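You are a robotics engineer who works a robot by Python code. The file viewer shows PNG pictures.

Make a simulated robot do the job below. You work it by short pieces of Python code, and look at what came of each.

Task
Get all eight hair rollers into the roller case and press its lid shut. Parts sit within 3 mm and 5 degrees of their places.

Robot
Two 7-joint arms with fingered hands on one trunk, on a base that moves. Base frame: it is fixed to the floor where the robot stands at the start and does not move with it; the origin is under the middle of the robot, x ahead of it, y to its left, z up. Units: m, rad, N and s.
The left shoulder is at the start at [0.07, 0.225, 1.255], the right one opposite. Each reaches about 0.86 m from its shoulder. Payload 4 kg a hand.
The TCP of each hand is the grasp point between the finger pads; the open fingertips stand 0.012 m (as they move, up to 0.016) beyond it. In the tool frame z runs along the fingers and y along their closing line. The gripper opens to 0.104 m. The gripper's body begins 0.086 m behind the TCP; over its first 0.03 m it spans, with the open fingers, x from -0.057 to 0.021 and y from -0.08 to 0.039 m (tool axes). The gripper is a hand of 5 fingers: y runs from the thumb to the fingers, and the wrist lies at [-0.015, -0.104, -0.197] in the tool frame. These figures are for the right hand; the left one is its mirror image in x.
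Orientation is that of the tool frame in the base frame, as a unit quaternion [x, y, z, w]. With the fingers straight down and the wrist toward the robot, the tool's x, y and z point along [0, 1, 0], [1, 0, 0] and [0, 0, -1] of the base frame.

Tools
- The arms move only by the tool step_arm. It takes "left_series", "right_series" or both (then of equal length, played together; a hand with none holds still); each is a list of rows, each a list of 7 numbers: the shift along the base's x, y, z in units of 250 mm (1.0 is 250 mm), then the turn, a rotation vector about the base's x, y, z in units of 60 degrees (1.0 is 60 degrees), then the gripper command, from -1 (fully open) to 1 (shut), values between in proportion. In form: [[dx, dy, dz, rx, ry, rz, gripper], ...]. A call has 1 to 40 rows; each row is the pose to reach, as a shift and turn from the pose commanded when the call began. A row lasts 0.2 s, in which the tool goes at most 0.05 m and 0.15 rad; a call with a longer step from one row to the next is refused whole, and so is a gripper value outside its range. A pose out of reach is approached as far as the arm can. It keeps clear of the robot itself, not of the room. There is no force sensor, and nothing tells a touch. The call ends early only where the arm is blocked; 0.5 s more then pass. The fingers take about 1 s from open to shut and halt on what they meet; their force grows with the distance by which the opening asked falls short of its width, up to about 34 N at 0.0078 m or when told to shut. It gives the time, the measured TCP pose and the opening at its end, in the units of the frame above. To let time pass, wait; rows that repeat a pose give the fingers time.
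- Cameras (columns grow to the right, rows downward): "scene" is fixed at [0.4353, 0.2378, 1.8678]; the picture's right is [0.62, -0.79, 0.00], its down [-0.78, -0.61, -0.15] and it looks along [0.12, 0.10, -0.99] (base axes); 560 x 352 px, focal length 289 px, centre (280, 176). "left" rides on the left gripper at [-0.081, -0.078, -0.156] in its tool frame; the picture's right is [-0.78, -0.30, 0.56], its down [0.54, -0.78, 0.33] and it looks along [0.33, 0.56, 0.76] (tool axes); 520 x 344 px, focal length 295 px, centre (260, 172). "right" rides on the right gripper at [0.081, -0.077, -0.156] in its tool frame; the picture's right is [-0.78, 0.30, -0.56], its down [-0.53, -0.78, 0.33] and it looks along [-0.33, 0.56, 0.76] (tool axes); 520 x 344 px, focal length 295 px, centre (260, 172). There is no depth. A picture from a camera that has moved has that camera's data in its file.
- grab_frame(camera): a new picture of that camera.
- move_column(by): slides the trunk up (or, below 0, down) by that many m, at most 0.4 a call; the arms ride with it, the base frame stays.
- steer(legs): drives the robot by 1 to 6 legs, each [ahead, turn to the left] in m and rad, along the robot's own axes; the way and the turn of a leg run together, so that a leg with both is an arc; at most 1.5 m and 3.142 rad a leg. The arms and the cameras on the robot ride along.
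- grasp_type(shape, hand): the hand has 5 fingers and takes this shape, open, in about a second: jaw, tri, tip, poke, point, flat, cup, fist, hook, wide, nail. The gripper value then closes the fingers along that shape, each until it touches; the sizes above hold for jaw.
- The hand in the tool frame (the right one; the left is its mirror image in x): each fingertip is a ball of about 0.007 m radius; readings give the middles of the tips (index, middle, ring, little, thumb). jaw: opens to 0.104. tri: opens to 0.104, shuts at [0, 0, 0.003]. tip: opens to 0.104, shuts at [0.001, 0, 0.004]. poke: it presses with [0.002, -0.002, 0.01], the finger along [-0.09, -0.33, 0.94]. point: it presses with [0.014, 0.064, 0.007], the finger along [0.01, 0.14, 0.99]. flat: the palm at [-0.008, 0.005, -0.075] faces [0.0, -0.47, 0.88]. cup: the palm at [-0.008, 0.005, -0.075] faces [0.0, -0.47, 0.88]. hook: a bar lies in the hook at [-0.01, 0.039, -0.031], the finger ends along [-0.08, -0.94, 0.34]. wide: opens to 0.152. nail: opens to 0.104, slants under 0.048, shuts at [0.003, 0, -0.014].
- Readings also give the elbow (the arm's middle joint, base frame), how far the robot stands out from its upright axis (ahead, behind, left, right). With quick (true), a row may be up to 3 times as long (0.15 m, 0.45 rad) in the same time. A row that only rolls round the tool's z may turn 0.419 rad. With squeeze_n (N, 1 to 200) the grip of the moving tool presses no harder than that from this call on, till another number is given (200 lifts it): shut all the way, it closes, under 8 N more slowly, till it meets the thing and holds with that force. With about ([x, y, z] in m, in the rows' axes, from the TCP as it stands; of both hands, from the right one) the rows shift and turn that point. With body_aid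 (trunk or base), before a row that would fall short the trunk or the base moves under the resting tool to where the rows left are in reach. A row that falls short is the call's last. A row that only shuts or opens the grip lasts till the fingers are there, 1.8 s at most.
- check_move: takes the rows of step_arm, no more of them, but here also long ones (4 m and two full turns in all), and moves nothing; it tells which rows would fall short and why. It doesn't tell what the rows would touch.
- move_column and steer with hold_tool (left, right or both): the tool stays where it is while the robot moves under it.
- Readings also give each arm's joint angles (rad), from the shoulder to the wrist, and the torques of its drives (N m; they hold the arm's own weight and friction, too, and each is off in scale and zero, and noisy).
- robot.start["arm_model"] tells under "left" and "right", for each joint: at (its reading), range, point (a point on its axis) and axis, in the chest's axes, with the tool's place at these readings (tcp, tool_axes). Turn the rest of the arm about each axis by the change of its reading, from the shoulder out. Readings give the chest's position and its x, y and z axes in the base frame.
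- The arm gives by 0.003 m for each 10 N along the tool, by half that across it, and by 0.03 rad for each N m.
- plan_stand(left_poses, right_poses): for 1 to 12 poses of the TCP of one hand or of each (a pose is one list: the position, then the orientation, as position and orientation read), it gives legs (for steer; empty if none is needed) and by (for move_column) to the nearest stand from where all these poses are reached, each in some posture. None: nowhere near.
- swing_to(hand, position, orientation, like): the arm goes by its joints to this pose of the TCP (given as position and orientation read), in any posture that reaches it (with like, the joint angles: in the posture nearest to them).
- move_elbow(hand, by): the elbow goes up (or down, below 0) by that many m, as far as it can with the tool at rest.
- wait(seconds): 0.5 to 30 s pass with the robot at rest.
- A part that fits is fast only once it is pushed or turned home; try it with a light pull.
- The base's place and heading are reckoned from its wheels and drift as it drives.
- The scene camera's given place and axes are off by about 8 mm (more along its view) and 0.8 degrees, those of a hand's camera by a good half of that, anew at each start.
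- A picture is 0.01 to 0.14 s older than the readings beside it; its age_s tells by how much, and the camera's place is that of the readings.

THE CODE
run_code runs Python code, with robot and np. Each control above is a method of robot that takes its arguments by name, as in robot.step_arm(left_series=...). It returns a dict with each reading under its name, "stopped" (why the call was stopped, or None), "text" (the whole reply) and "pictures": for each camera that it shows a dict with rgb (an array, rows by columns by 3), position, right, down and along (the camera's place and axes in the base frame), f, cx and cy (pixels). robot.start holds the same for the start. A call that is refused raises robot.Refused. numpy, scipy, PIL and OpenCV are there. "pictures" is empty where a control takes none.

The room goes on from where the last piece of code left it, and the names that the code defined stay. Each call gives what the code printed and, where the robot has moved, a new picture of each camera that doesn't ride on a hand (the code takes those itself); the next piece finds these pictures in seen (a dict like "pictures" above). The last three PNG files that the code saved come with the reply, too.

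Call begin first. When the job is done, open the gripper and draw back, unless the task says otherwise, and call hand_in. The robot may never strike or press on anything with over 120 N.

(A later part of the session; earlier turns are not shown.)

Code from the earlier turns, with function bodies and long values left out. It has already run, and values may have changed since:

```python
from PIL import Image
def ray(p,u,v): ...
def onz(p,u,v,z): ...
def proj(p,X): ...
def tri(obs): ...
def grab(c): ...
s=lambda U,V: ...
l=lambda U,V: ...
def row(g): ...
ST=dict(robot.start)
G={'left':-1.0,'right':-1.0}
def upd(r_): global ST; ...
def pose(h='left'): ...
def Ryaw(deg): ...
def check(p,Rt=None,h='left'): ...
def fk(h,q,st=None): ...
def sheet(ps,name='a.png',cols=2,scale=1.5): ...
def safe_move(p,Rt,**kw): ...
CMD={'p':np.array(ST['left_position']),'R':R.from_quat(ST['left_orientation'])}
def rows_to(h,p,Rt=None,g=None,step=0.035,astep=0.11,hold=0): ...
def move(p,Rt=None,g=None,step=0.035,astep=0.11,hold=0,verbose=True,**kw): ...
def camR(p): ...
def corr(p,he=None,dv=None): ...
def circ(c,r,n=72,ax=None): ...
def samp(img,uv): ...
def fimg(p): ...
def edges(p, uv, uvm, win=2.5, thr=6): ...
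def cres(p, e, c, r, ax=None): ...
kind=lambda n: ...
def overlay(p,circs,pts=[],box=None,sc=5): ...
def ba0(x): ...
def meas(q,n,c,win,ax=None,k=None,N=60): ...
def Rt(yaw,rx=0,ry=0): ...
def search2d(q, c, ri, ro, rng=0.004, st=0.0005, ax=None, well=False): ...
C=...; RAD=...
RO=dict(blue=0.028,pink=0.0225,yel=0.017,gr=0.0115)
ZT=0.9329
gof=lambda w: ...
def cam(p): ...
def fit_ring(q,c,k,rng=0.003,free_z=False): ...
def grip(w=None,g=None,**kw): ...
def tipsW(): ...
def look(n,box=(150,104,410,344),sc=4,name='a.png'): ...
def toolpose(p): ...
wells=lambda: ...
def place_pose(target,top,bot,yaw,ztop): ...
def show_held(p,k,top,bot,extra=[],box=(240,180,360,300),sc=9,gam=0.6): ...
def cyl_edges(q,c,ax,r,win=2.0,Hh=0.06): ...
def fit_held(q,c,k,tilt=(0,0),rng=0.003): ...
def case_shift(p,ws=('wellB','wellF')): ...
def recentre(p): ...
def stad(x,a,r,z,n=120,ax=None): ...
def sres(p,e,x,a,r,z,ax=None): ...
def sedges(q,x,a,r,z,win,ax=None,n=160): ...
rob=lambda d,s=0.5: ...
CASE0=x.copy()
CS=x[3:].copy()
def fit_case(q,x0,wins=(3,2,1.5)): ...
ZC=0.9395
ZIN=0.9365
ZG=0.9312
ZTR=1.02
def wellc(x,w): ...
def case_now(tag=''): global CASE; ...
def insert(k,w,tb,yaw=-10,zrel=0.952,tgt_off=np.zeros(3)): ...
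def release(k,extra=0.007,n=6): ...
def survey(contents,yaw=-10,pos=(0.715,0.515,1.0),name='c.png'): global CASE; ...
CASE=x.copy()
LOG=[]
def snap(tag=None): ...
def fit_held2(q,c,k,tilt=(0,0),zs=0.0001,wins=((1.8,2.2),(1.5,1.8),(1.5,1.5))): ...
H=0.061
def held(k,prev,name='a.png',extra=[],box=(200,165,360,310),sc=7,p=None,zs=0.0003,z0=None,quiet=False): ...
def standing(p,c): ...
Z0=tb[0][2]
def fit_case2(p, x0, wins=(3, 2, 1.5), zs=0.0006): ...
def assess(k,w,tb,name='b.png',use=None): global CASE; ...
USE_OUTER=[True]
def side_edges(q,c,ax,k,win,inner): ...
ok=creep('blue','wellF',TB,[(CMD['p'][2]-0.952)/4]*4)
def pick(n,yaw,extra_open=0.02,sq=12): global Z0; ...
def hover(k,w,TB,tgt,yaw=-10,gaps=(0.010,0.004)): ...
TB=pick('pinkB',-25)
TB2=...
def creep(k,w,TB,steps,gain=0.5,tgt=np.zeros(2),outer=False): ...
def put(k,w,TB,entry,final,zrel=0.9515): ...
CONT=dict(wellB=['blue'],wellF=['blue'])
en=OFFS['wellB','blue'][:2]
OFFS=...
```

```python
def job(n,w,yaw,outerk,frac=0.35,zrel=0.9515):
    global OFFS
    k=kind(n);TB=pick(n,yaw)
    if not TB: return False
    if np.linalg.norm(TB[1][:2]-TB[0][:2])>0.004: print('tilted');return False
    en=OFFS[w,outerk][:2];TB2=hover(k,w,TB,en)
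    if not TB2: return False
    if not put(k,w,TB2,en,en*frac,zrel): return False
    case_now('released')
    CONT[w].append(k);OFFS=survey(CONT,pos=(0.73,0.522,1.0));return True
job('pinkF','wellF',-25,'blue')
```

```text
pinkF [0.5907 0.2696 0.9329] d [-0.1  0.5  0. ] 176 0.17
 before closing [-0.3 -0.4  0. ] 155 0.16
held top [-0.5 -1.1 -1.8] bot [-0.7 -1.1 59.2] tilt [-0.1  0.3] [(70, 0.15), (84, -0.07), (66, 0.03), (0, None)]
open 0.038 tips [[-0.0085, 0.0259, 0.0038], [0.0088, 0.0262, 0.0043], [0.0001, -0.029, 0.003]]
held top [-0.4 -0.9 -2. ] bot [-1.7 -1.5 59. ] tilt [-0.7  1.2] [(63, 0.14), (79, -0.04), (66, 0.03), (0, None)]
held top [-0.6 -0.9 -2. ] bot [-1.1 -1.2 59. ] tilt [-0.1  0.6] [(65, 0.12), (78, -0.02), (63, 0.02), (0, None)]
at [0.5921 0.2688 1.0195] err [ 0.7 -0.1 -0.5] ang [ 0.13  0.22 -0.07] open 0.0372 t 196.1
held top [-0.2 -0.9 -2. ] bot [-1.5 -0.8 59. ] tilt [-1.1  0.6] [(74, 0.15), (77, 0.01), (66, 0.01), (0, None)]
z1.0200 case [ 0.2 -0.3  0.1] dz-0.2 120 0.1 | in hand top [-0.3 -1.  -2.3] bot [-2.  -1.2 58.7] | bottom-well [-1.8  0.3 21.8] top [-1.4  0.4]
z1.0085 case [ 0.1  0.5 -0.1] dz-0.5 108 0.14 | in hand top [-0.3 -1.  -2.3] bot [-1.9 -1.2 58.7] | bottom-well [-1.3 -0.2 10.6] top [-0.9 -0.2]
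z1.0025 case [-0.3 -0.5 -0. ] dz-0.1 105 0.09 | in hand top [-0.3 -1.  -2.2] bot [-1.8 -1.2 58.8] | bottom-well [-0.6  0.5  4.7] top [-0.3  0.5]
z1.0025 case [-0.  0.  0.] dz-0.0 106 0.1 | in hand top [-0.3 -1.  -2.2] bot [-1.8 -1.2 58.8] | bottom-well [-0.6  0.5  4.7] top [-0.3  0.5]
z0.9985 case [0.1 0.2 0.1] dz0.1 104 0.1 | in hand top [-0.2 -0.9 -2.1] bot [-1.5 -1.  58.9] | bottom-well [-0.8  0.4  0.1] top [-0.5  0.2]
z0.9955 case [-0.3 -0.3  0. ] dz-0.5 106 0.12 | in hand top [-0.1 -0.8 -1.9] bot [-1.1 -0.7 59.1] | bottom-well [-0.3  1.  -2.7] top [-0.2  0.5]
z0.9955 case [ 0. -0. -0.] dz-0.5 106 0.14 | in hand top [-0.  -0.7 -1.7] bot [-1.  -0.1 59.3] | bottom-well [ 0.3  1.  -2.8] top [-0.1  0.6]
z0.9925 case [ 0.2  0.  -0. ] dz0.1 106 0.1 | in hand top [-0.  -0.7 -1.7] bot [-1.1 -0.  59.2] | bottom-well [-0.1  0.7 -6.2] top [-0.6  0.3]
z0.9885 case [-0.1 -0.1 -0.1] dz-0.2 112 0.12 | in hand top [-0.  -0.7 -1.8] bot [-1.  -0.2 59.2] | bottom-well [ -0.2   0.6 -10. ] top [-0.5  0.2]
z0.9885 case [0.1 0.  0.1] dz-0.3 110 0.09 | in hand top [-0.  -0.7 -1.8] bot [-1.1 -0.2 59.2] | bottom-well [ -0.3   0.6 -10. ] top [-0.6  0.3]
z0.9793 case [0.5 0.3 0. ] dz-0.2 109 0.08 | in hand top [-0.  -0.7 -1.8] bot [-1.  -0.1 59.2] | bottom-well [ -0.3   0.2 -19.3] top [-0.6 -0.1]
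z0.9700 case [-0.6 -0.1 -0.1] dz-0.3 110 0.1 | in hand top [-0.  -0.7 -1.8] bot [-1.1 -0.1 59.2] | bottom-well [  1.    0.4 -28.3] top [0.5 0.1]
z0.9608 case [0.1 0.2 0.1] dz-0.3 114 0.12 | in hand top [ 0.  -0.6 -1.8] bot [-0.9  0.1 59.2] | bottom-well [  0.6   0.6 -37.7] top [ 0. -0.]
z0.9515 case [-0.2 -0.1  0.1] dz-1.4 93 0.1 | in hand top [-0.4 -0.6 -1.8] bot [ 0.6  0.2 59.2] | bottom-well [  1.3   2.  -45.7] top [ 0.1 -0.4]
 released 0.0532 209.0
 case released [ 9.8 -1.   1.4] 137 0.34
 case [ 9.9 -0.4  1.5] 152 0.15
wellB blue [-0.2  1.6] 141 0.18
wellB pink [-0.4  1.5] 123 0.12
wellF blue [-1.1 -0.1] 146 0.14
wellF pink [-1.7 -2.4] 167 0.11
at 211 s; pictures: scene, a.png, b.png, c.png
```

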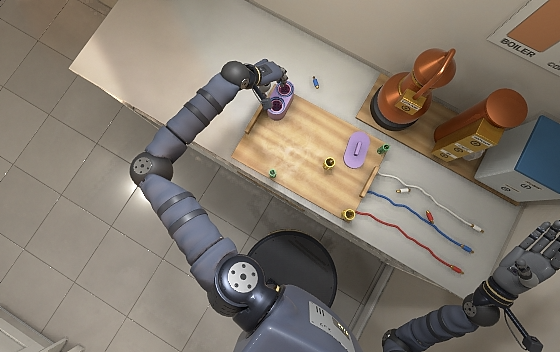

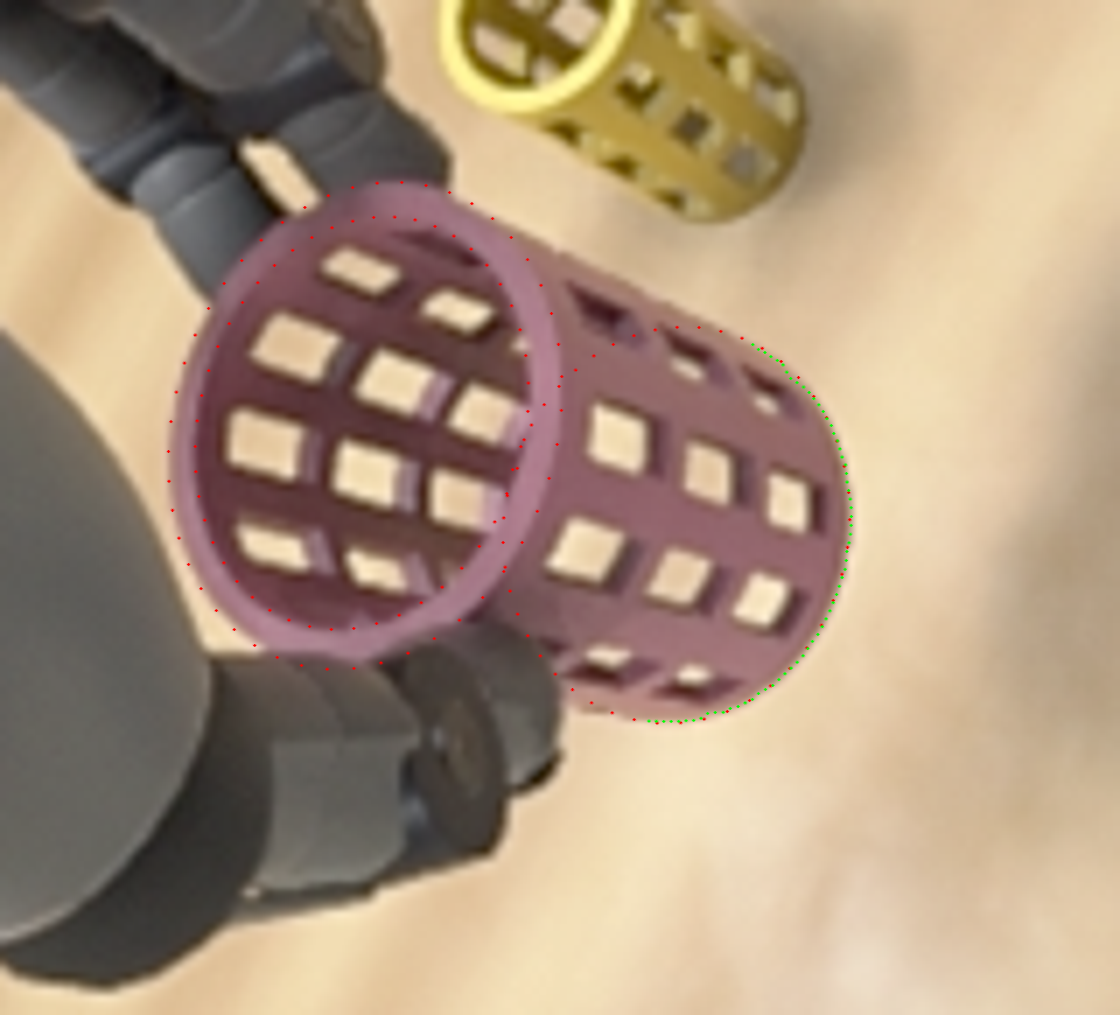

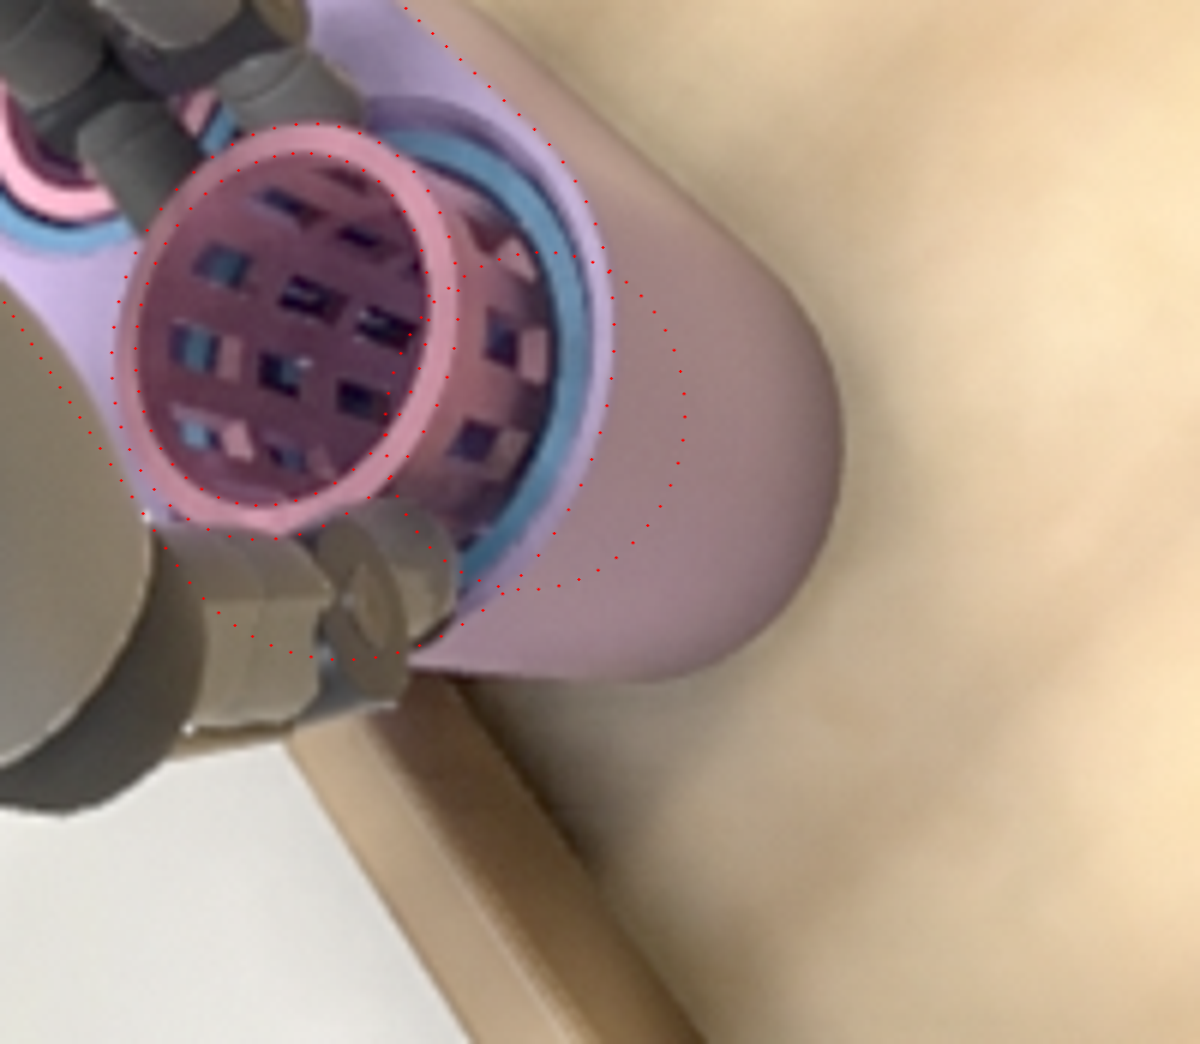

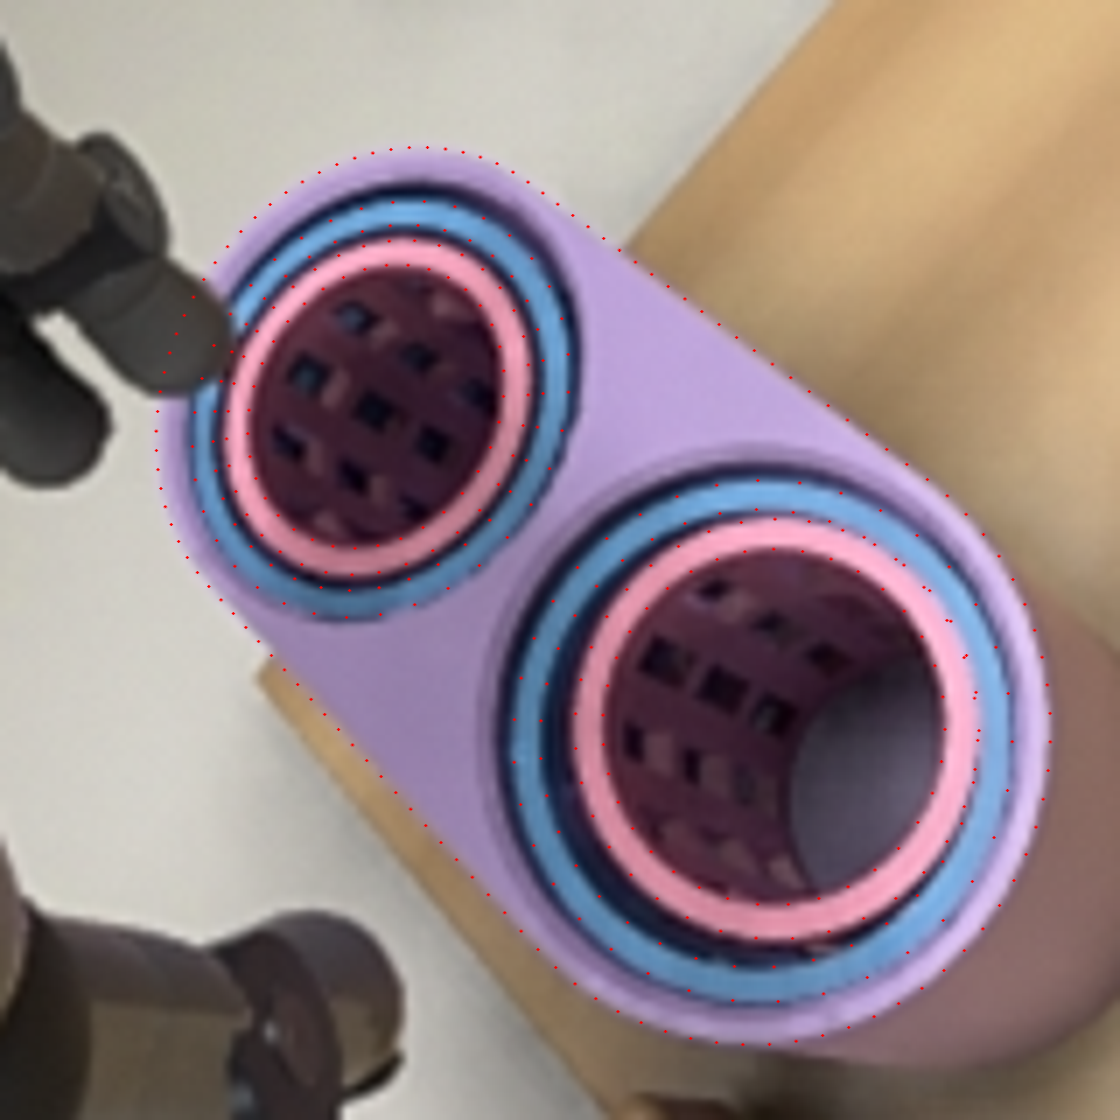

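```python
print(CASE,(CASE-CASE0[:3])*[1000,1000,57.3])
def survey(contents,yaw=-10,pos=None,name='c.png'):
    global CASE
    move([*CMD['p'][:2],0.995],CMD['R'],step=0.015,verbose=False)
    move([CASE[0]-0.002,CASE[1]+0.02,1.0],Ryaw(yaw),hold=1,verbose=False)
    p=snap();q=cam(p);x,e,md=fit_case2(p,CASE,wins=(4,3,2,1.5));print(' case',np.round((x[:3]-CASE)*[1000,1000,57.3],1),round(x[3]*1000,1),len(e),round(md,2));CASE=x[:3].copy()
    cs=[stad(x[:3],CS[0],CS[1],CS[2]+x[3])];out={}
    for w,ks in contents.items():
        c0=np.r_[wellc(x,w)[:2],ZIN+x[3]]
        for k in ks:
            c,nn,e_=fit_ring(q,c0,k,rng=0.0025);c0=c;out[w,k]=c-wellc(x,w);print(w,k,np.round((c-wellc(x,w))[:2]*1000,1),'|%.1f|'%(1000*np.linalg.norm((c-wellc(x,w))[:2])),nn,round(e_,2));cs+=[circ(c,r,36) for r in RAD[k]]
    uv=proj(q,cs[0]);m=uv.mean(0).astype(int)
    Image.fromarray(overlay(q,cs,box=(m[0]-80,m[1]-80,m[0]+80,m[1]+80),sc=7)).save(name)
    return out
def release(k,extra=0.005,n=6):
    w0=ST['left_opening'];ws=np.linspace(w0,2*RO[k]+extra,n)
    r_=upd(robot.step_arm(left_series=[row(gof(w)) for w in ws]));G['left']=gof(ws[-1]);print(' released',r_['left_opening'],r_['clock'])
TB=pick('yelM',-30)
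if TB: TB2=hover('yel','wellB',TB,OFFS['wellB','pink'][:2])
```

```text
[0.74569407 0.50175784 0.20297539] [17.71278963  7.9855007   2.50999638]
yelM [0.6713 0.2296 0.9329] d [-0.8  0.3  0. ] 163 0.14
 before closing [-0.   0.5  0. ] 151 0.16
held top [ 0.3 -1.4 -2.3] bot [-0.1 -1.4 58.7] tilt [-0.   0.2] [(65, 0.08), (86, 0.05), (69, 0.02), (0, None)]
open 0.0266 tips [[-0.0094, 0.0199, 0.0036], [0.0092, 0.02, 0.0038], [-0.0011, -0.0222, 0.0034]]
held top [ 0.2  0.  -2.4] bot [ 0.  -1.3 58.6] tilt [0.8 1.2] [(64, 0.05), (67, 0.12), (68, 0.02), (0, None)]
held top [ 0.3 -0.3 -2.4] bot [-0.1 -1.2 58.6] tilt [0.2 1. ] [(69, 0.2), (72, 0.04), (68, 0.01), (0, None)]
at [0.6718 0.2288 1.0214] err [-0.4 -0.1  1.4] ang [-0.07  0.36 -0.1 ] open 0.0251 t 219.5
held top [ 0.1 -0.1 -2.4] bot [ 0.5 -1.3 58.6] tilt [0.9 1.2] [(69, 0.13), (76, 0.08), (69, 0.03), (0, None)]
z1.0197 case [-0.4  0.5 -0.1] dz-0.5 111 0.12 | in hand top [-0.  -0.2 -2.7] bot [ 0.  -1.7 58.3] | bottom-well [-0.4  0.8 22.4] top [-0.1  0.9]
z1.0081 case [-0.2 -1.1  0.1] dz-0.5 116 0.16 | in hand top [-0.4 -1.1 -2.8] bot [ 1.3 -1.1 58.2] | bottom-well [ 0.5  3.6 10.9] top [-0.8  2.3]
z1.0021 case [ 0.7  0.1 -0.1] dz-0.9 108 0.1 | in hand top [-0.1 -1.1 -2.8] bot [ 1.4 -1.1 58.2] | bottom-well [-0.8  2.2  5.5] top [-2.1  1. ]
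at 224 s; pictures: scene, a.png, b.png
```

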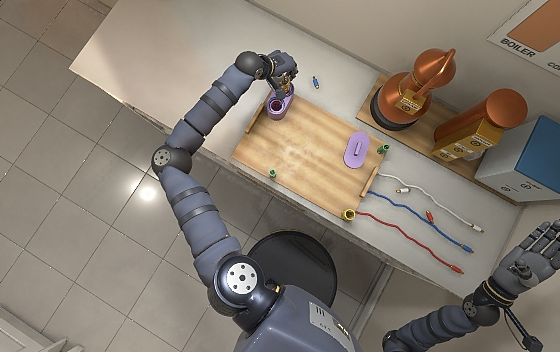

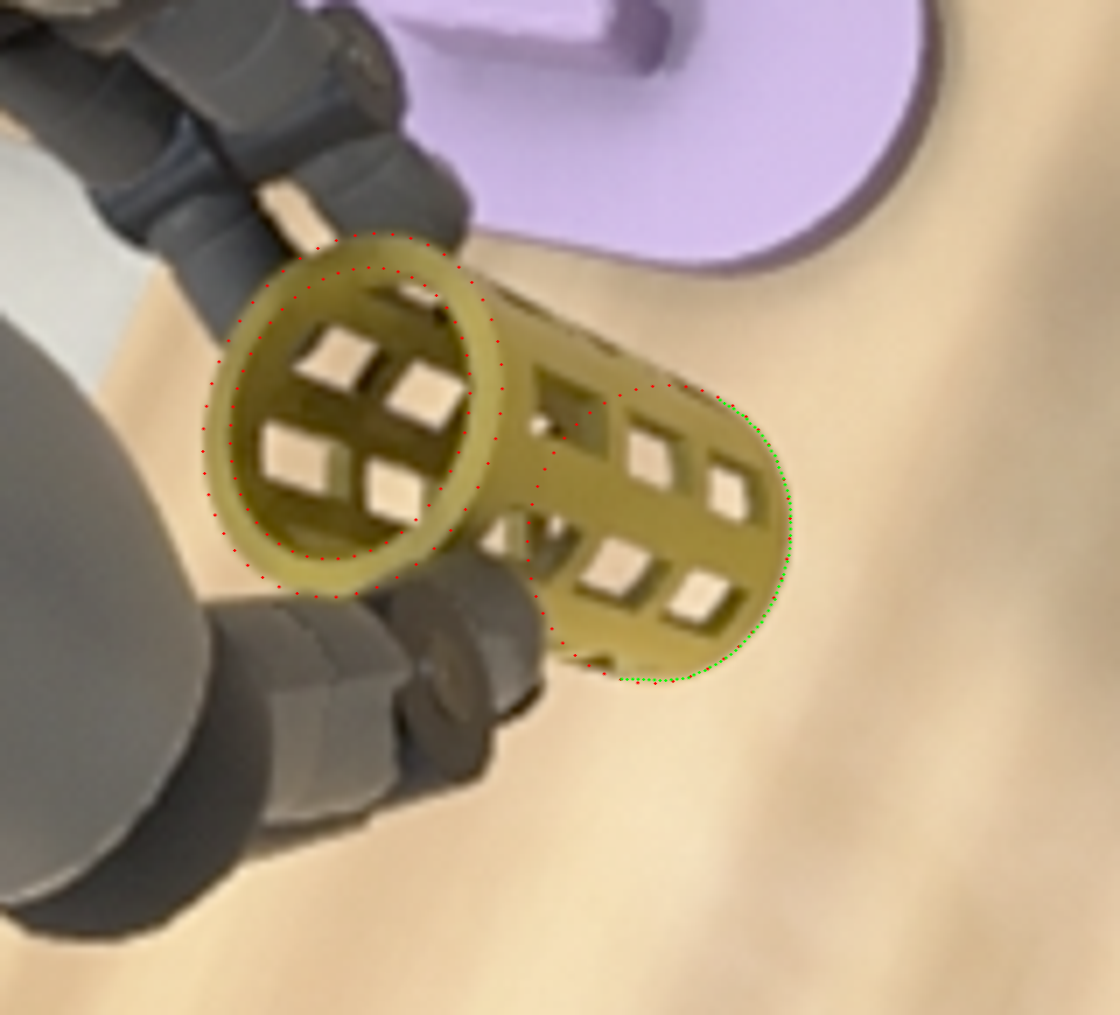

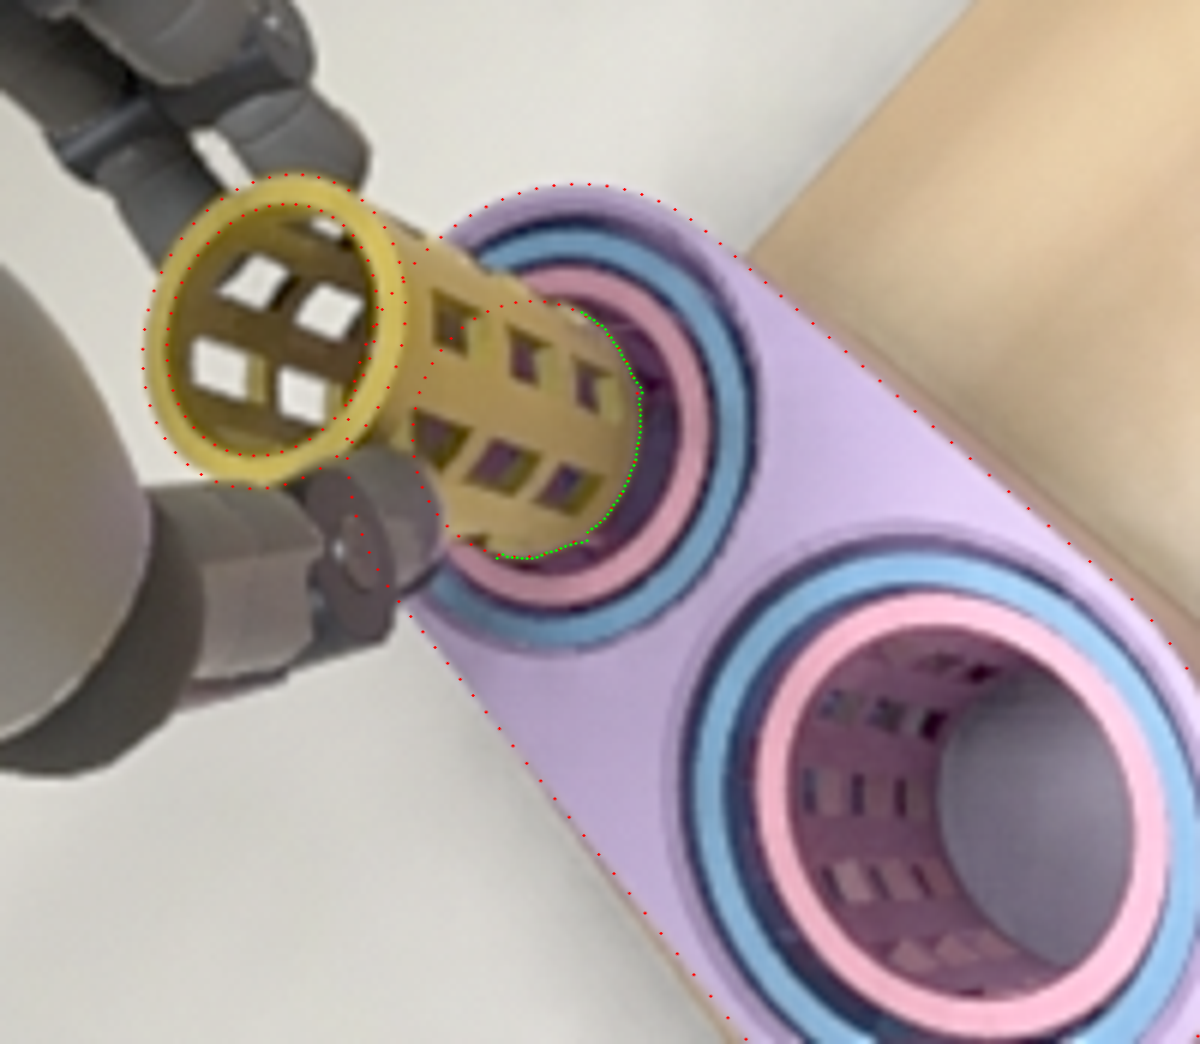

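```python
def relevel(k,w,TB,tgt,yaw=-10,gap=0.004):
    USE_OUTER[0]=True
    P,Rp=place_pose(wellc(CASE,w)+np.r_[tgt,0],TB[0],TB[1],yaw,ZC+H+gap);move(P,Rp,step=0.005,hold=1,verbose=False)
    a=assess(k,w,TB);return [a['top'],a['bot']]
en=OFFS['wellB','pink'][:2]
TB2=relevel('yel','wellB',TB2,en)
if put('yel','wellB',TB2,en,en*0.3,zrel=0.954):
    case_now('released');CONT['wellB'].append('yel');OFFS=survey(CONT)
```

```text
z1.0017 case [-0.7  0.2 -0.1] dz-0.6 107 0.11 | in hand top [ 0.  -1.  -2.7] bot [ 1.6 -1.1 58.2] | bottom-well [0.1 1.4 4.3] top [0.4 1.5]
z1.0017 case [ 0.  0. -0.] dz-0.7 107 0.13 | in hand top [ 0.  -1.  -2.7] bot [ 1.6 -1.1 58.2] | bottom-well [0.1 1.4 4.3] top [0.4 1.5]
z0.9977 case [ 0.5 -0.8  0.1] dz-0.6 105 0.14 | in hand top [ 0.  -1.  -2.7] bot [ 1.6 -1.  58.3] | bottom-well [-0.4  2.4  0.4] top [-0.2  2.3]
z0.9947 case [0.2 0.7 0.2] dz-0.2 109 0.14 | in hand top [ 0.2 -0.8 -2.5] bot [ 1.9 -0.8 58.4] | bottom-well [-0.3  1.4 -3. ] top [-0.2  1.2]
z0.9947 case [ 0.   0.1 -0.2] dz-0.4 108 0.11 | in hand top [ 0.4 -0.6 -2.1] bot [ 2.4  0.4 58.9] | bottom-well [ 1.   1.8 -3.3] top [0.  1.5]
z0.9917 case [-0.4 -0.3  0.2] dz-1.1 108 0.09 | in hand top [ 0.7 -0.4 -2.1] bot [ 1.4  0.1 58.9] | bottom-well [ 0.8  0.9 -5.6] top [0.6 1.9]
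z0.9877 case [ 0.5 -0.4 -0. ] dz-0.6 107 0.1 | in hand top [ 0.7 -0.3 -2. ] bot [ 1.4  0.1 58.9] | bottom-well [ -0.1   1.2 -10.1] top [-0.3  2.1]
z0.9877 case [0.  0.  0.1] dz-0.6 107 0.1 | in hand top [ 0.7 -0.4 -2.1] bot [ 1.4  0.  58.9] | bottom-well [ -0.2   1.2 -10.1] top [-0.3  2.1]
z0.9793 case [-0.1  0.2  0.1] dz-0.6 100 0.13 | in hand top [ 0.8 -0.4 -2. ] bot [ 1.4  0.1 59. ] | bottom-well [  0.3   0.2 -18.8] top [0.1 1.1]
z0.9709 case [ 0.1 -0.2 -0.3] dz-0.5 96 0.11 | in hand top [ 0.6 -0.3 -2. ] bot [ 1.4  0.  58.9] | bottom-well [  0.    0.1 -27.2] top [-0.   0.8]
z0.9624 case [-0.6 -0.1  0.3] dz-0.5 99 0.12 | in hand top [ 0.5 -0.4 -2.1] bot [ 1.5 -0.2 58.9] | bottom-well [  0.6  -0.3 -35.6] top [0.7 0.5]
z0.9540 case [ 0.4  0.8 -0.2] dz-0.7 91 0.11 | in hand top [ 0.5 -0.4 -2.2] bot [ 1.7 -0.2 58.8] | bottom-well [ -0.2  -0.5 -43.7] top [-0.2 -0.2]
 released 0.039 232.9
 case released [-0.3 -0.1 -0.1] 98 0.31
 case [-0.1 -0.  -0. ] 0.0 154 0.08
wellB blue [0.2 1.6] |1.6| 142 0.11
wellB pink [-0.5  1.2] |1.3| 174 0.22
wellB yel [-2.3  0.2] |2.3| 161 0.15
wellF blue [-1.  -0.2] |1.0| 107 0.16
wellF pink [-1.7 -2.5] |3.0| 126 0.16
at 235 s; pictures: scene, b.png, c.png
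```

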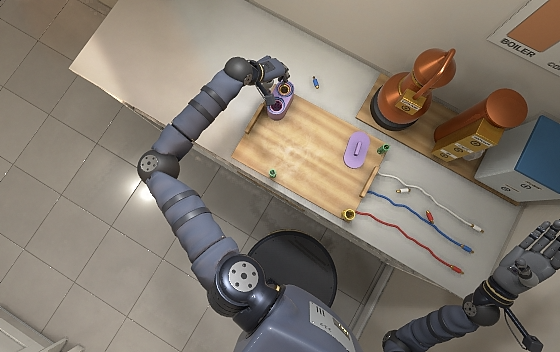

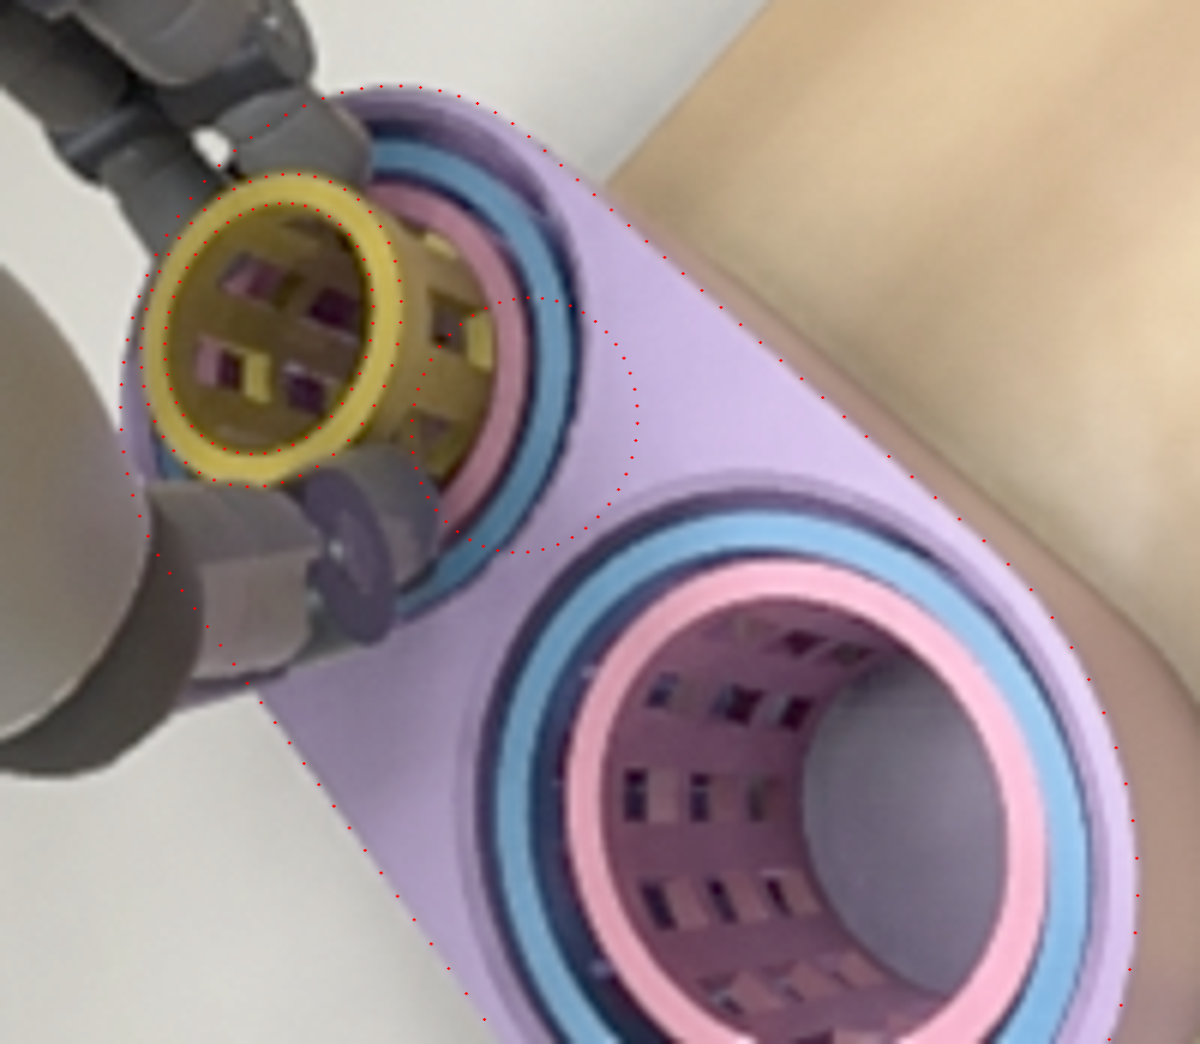

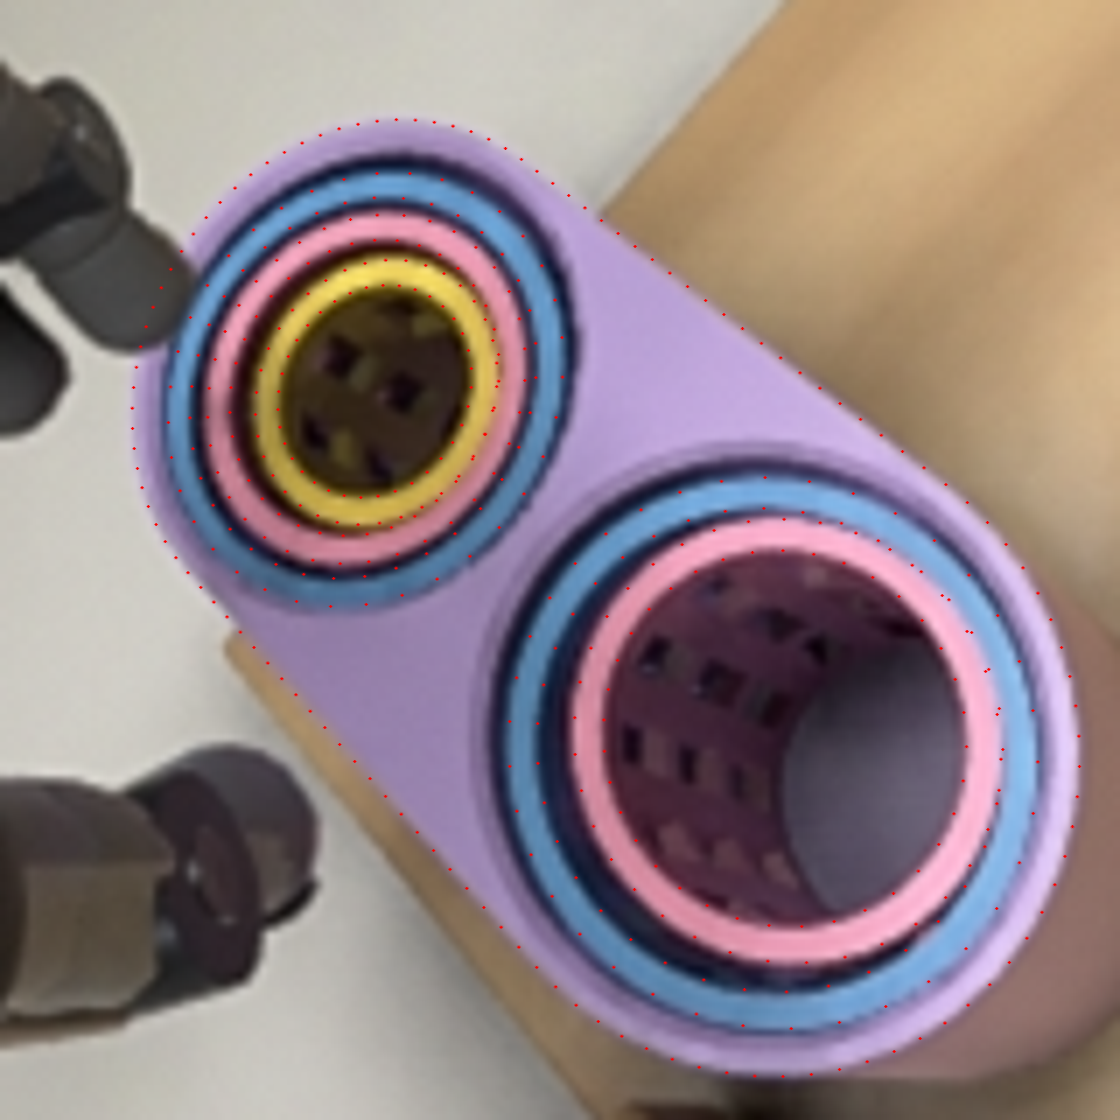

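```python
TB=pick('yelF',-55)
if TB:
    print(ST['left_joint angles'])
    en=OFFS['wellF','pink'][:2];TB2=hover('yel','wellF',TB,en)
    if TB2:
        TB2=relevel('yel','wellF',TB2,en)
        ok=creep('yel','wellF',TB2,[0.004,0.003],tgt=en,outer=True) and creep('yel','wellF',TB2,[0.003,0.004],tgt=en) and creep('yel','wellF',TB2,[(CMD['p'][2]-0.954)/4]*4,tgt=en*0.7,gain=0.7)
        print(ok)
```

```text
yelF [0.5745 0.0731 0.9329] d [-0.3 -0.1  0. ] 141 0.2
 before closing [ 3.4 -3.3  0. ] 78 0.76
moved
at 240 s; pictures: scene, a.png, b.png
```

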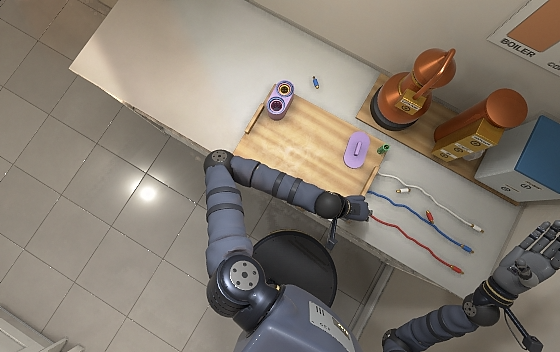

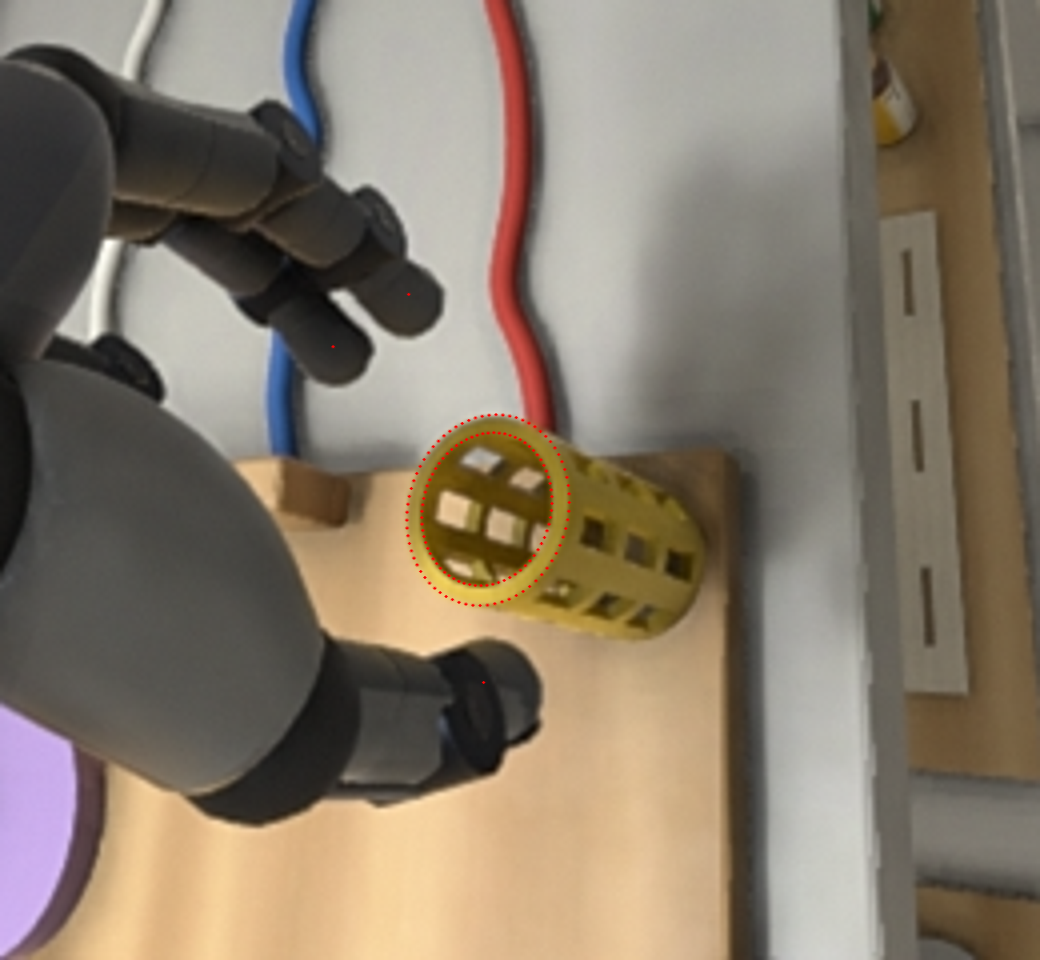

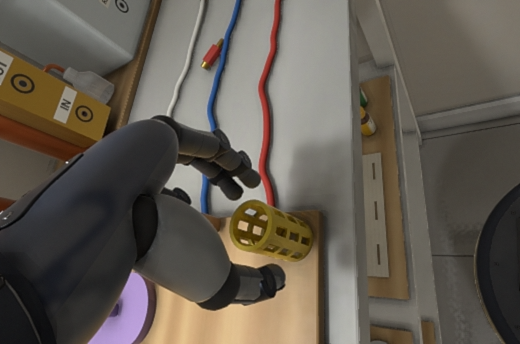

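```python
p=LOG[-1];c=np.array([0.5746,0.0731,ZT])
tb=standing(p,c);Z0=tb[0][2]-0.0002;USE_OUTER[0]=True;print(tb)
_,*tb=held('yel',tb,p=p,name='a.png',z0=Z0)
```

```text
(array([ 0.00018651, -0.00082024, -0.0019282 ]), array([ 0.00019949, -0.00073993,  0.05907174]))
held top [ 0.3 -0.8 -2.1] bot [ 0.5 -0.9 58.9] tilt [0.2 0. ] [(56, 0.09), (70, -0.06), (66, -0.03), (0, None)]
at 240 s; pictures: a.png
```

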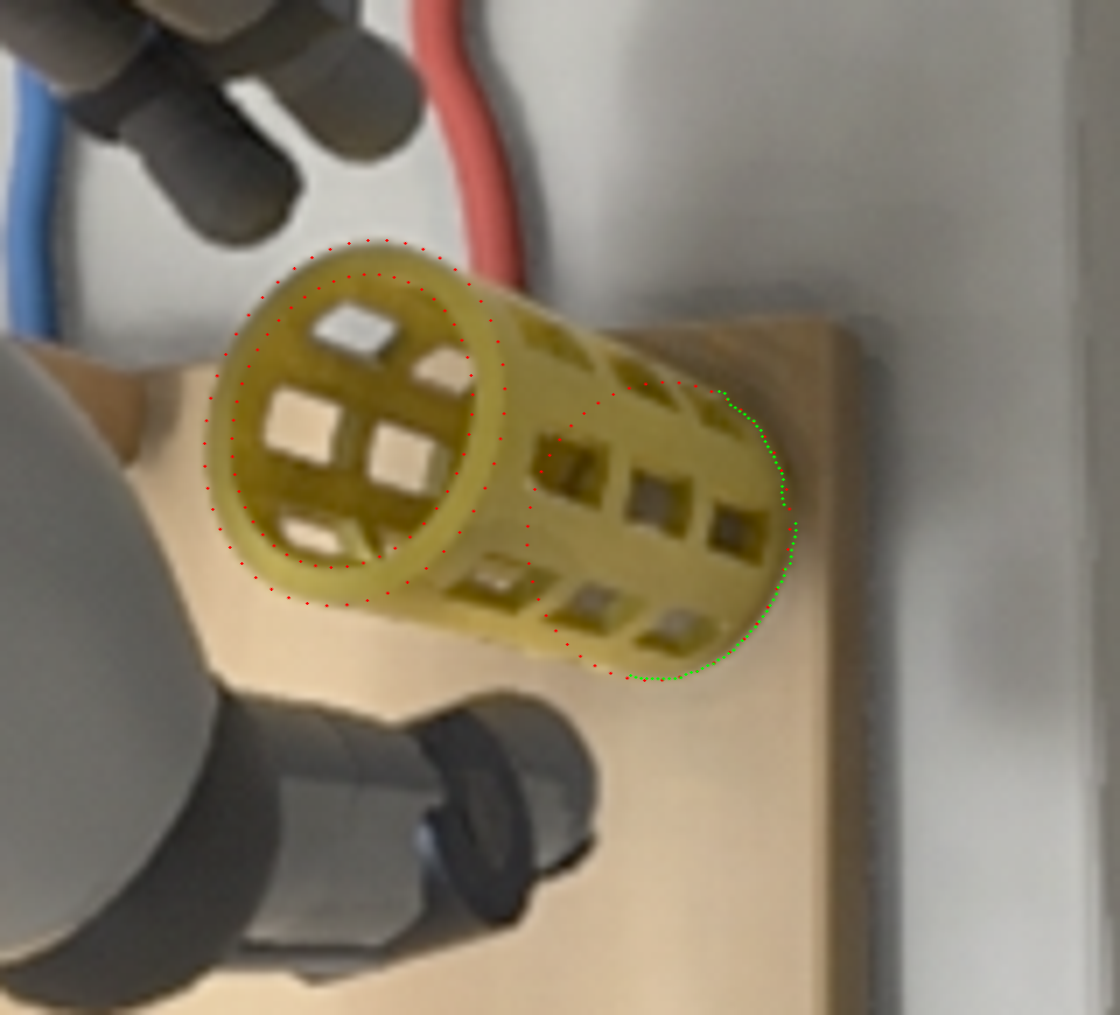

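```python
def close_lift(k,tb,sq=12):
    Pxy=CMD['p'].copy();Rr=CMD['R']
    grip(g=1.0,squeeze_n=sq)
    _,*tb=held(k,tb,name=None,z0=Z0)
    move([*Pxy[:2],ZG+0.02],Rr,step=0.008,verbose=False)
    _,*tb=held(k,tb,name=None,z0=Z0)
    move([*Pxy[:2],ZTR],Rr,step=0.02,hold=1)
    _,*tb=held(k,tb,name='a.png',z0=Z0)
    return tb
TB=close_lift('yel',tb)
en=OFFS['wellF','pink'][:2];TB2=hover('yel','wellF',TB,en)
if TB2:
    TB2=relevel('yel','wellF',TB2,en)
    ok=creep('yel','wellF',TB2,[0.004,0.003],tgt=en,outer=True) and creep('yel','wellF',TB2,[0.003,0.004],tgt=en) and creep('yel','wellF',TB2,[(CMD['p'][2]-0.954)/4]*4,tgt=en*0.7,gain=0.7)
    print(ok)
```

```text
open 0.0251 tips [[-0.0091, 0.0195, 0.0044], [0.0095, 0.0183, 0.0048], [-0.0016, -0.023, 0.003]]
held top [-0.2 -1.6 -2.3] bot [-1.3 -3.2 58.7] tilt [0.7 1.7] [(48, 0.1), (62, 0.03), (68, 0.01), (0, None)]
held top [ 0.2 -1.7 -2.4] bot [-1.4 -2.8 58.6] tilt [-0.1  1.8] [(60, 0.12), (61, 0.06), (68, -0.01), (0, None)]
at [0.5759 0.0728 1.0202] err [1.  0.5 0.2] ang [0.   0.   0.02] open 0.0255 t 244.3
held top [ 0.2 -1.6 -2.3] bot [-1.4 -2.7 58.7] tilt [0.1 1.9] [(77, 0.07), (65, 0.04), (68, 0.01), (0, None)]
z1.0197 case [0.7 0.3 0.2] dz-0.5 113 0.14 | in hand top [-0.1 -2.7 -2.7] bot [-1.3 -3.  58.3] | bottom-well [-3.  -2.5 22.6] top [-3.7 -2.8]
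z1.0082 case [-0.3 -0.1 -0.1] dz-0.4 104 0.12 | in hand top [ 0.2 -2.5 -2.6] bot [-1.1 -2.8 58.4] | bottom-well [-1.5 -2.4 10.6] top [-2.2 -2.5]
z1.0022 case [0.5 0.3 0.1] dz-0.0 103 0.12 | in hand top [ 0.1 -2.6 -2.7] bot [-1.1 -2.8 58.3] | bottom-well [-2.1 -2.5  4.3] top [-2.9 -2.8]
z1.0018 case [-1.   0.2 -0. ] dz-0.0 105 0.11 | in hand top [ 0.  -2.6 -2.6] bot [-0.7 -2.7 58.3] | bottom-well [-1.  -2.3  3.9] top [-0.8 -2.9]
z1.0018 case [-0. -0.  0.] dz0.0 107 0.1 | in hand top [ 0.  -2.6 -2.6] bot [-0.7 -2.7 58.4] | bottom-well [-1.  -2.3  3.8] top [-0.8 -2.9]
z0.9978 case [ 0.8 -0.8 -0. ] dz-0.0 112 0.13 | in hand top [-0.7 -2.7 -2.6] bot [-0.6 -2.6 58.4] | bottom-well [-2.1 -1.5  0.1] top [-2.2 -2.9]
z0.9948 case [-0.7 -0.1 -0.1] dz-0.3 114 0.1 | in hand top [-0.7 -2.7 -2.6] bot [-0.3 -2.6 58.4] | bottom-well [-1.1 -1.9 -3.1] top [-1.3 -3.4]
z0.9948 case [-0.  0. -0.] dz-0.2 115 0.1 | in hand top [-0.5 -2.5 -2.2] bot [ 0.2 -1.6 58.8] | bottom-well [-0.  -1.6 -3.5] top [-1.  -3.2]
z0.9918 case [ 0.5 -0.2  0.1] dz-0.4 116 0.1 | in hand top [-0.5 -2.5 -2.2] bot [ 0.1 -1.6 58.8] | bottom-well [-0.7 -1.2 -6.1] top [-1.7 -2.9]
z0.9878 case [-0.2  0.2 -0.1] dz-0.5 114 0.09 | in hand top [-0.4 -2.3 -2.2] bot [ 1.  -1.6 58.8] | bottom-well [ -0.3  -0.6 -10. ] top [-1.2 -3.2]
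z0.9878 case [ 0. -0. -0.] dz-0.4 113 0.08 | in hand top [-0.4 -2.3 -2.2] bot [ 1.  -1.6 58.8] | bottom-well [ -0.3  -0.5 -10.1] top [-1.2 -3.2]
z0.9794 case [ 0.3 -0.4  0.1] dz-0.2 113 0.11 | in hand top [-0.4 -2.3 -2.2] bot [ 0.8 -1.6 58.8] | bottom-well [ -0.4   0.2 -18.5] top [-1.4 -2.1]
z0.9709 case [ 0.4  0.2 -0. ] dz-0.3 118 0.1 | in hand top [-0.4 -2.3 -2.1] bot [ 1.  -1.6 58.8] | bottom-well [ -0.5   0.  -27.2] top [-1.5 -2.5]
z0.9625 case [-0.7  0.2  0. ] dz-0.1 99 0.1 | in hand top [-0.4 -2.3 -2.2] bot [ 0.9 -1.7 58.8] | bottom-well [  0.4  -0.  -35.6] top [-0.4 -2.4]
z0.9540 case [ 0.2  0.1 -0. ] dz0.5 84 0.11 | in hand top [-0.5 -2.4 -2.3] bot [ 1.3 -2.  58.7] | bottom-well [ -0.4   0.6 -44.6] top [-1.1 -2.4]
True
at 257 s; pictures: scene, a.png, b.png
```

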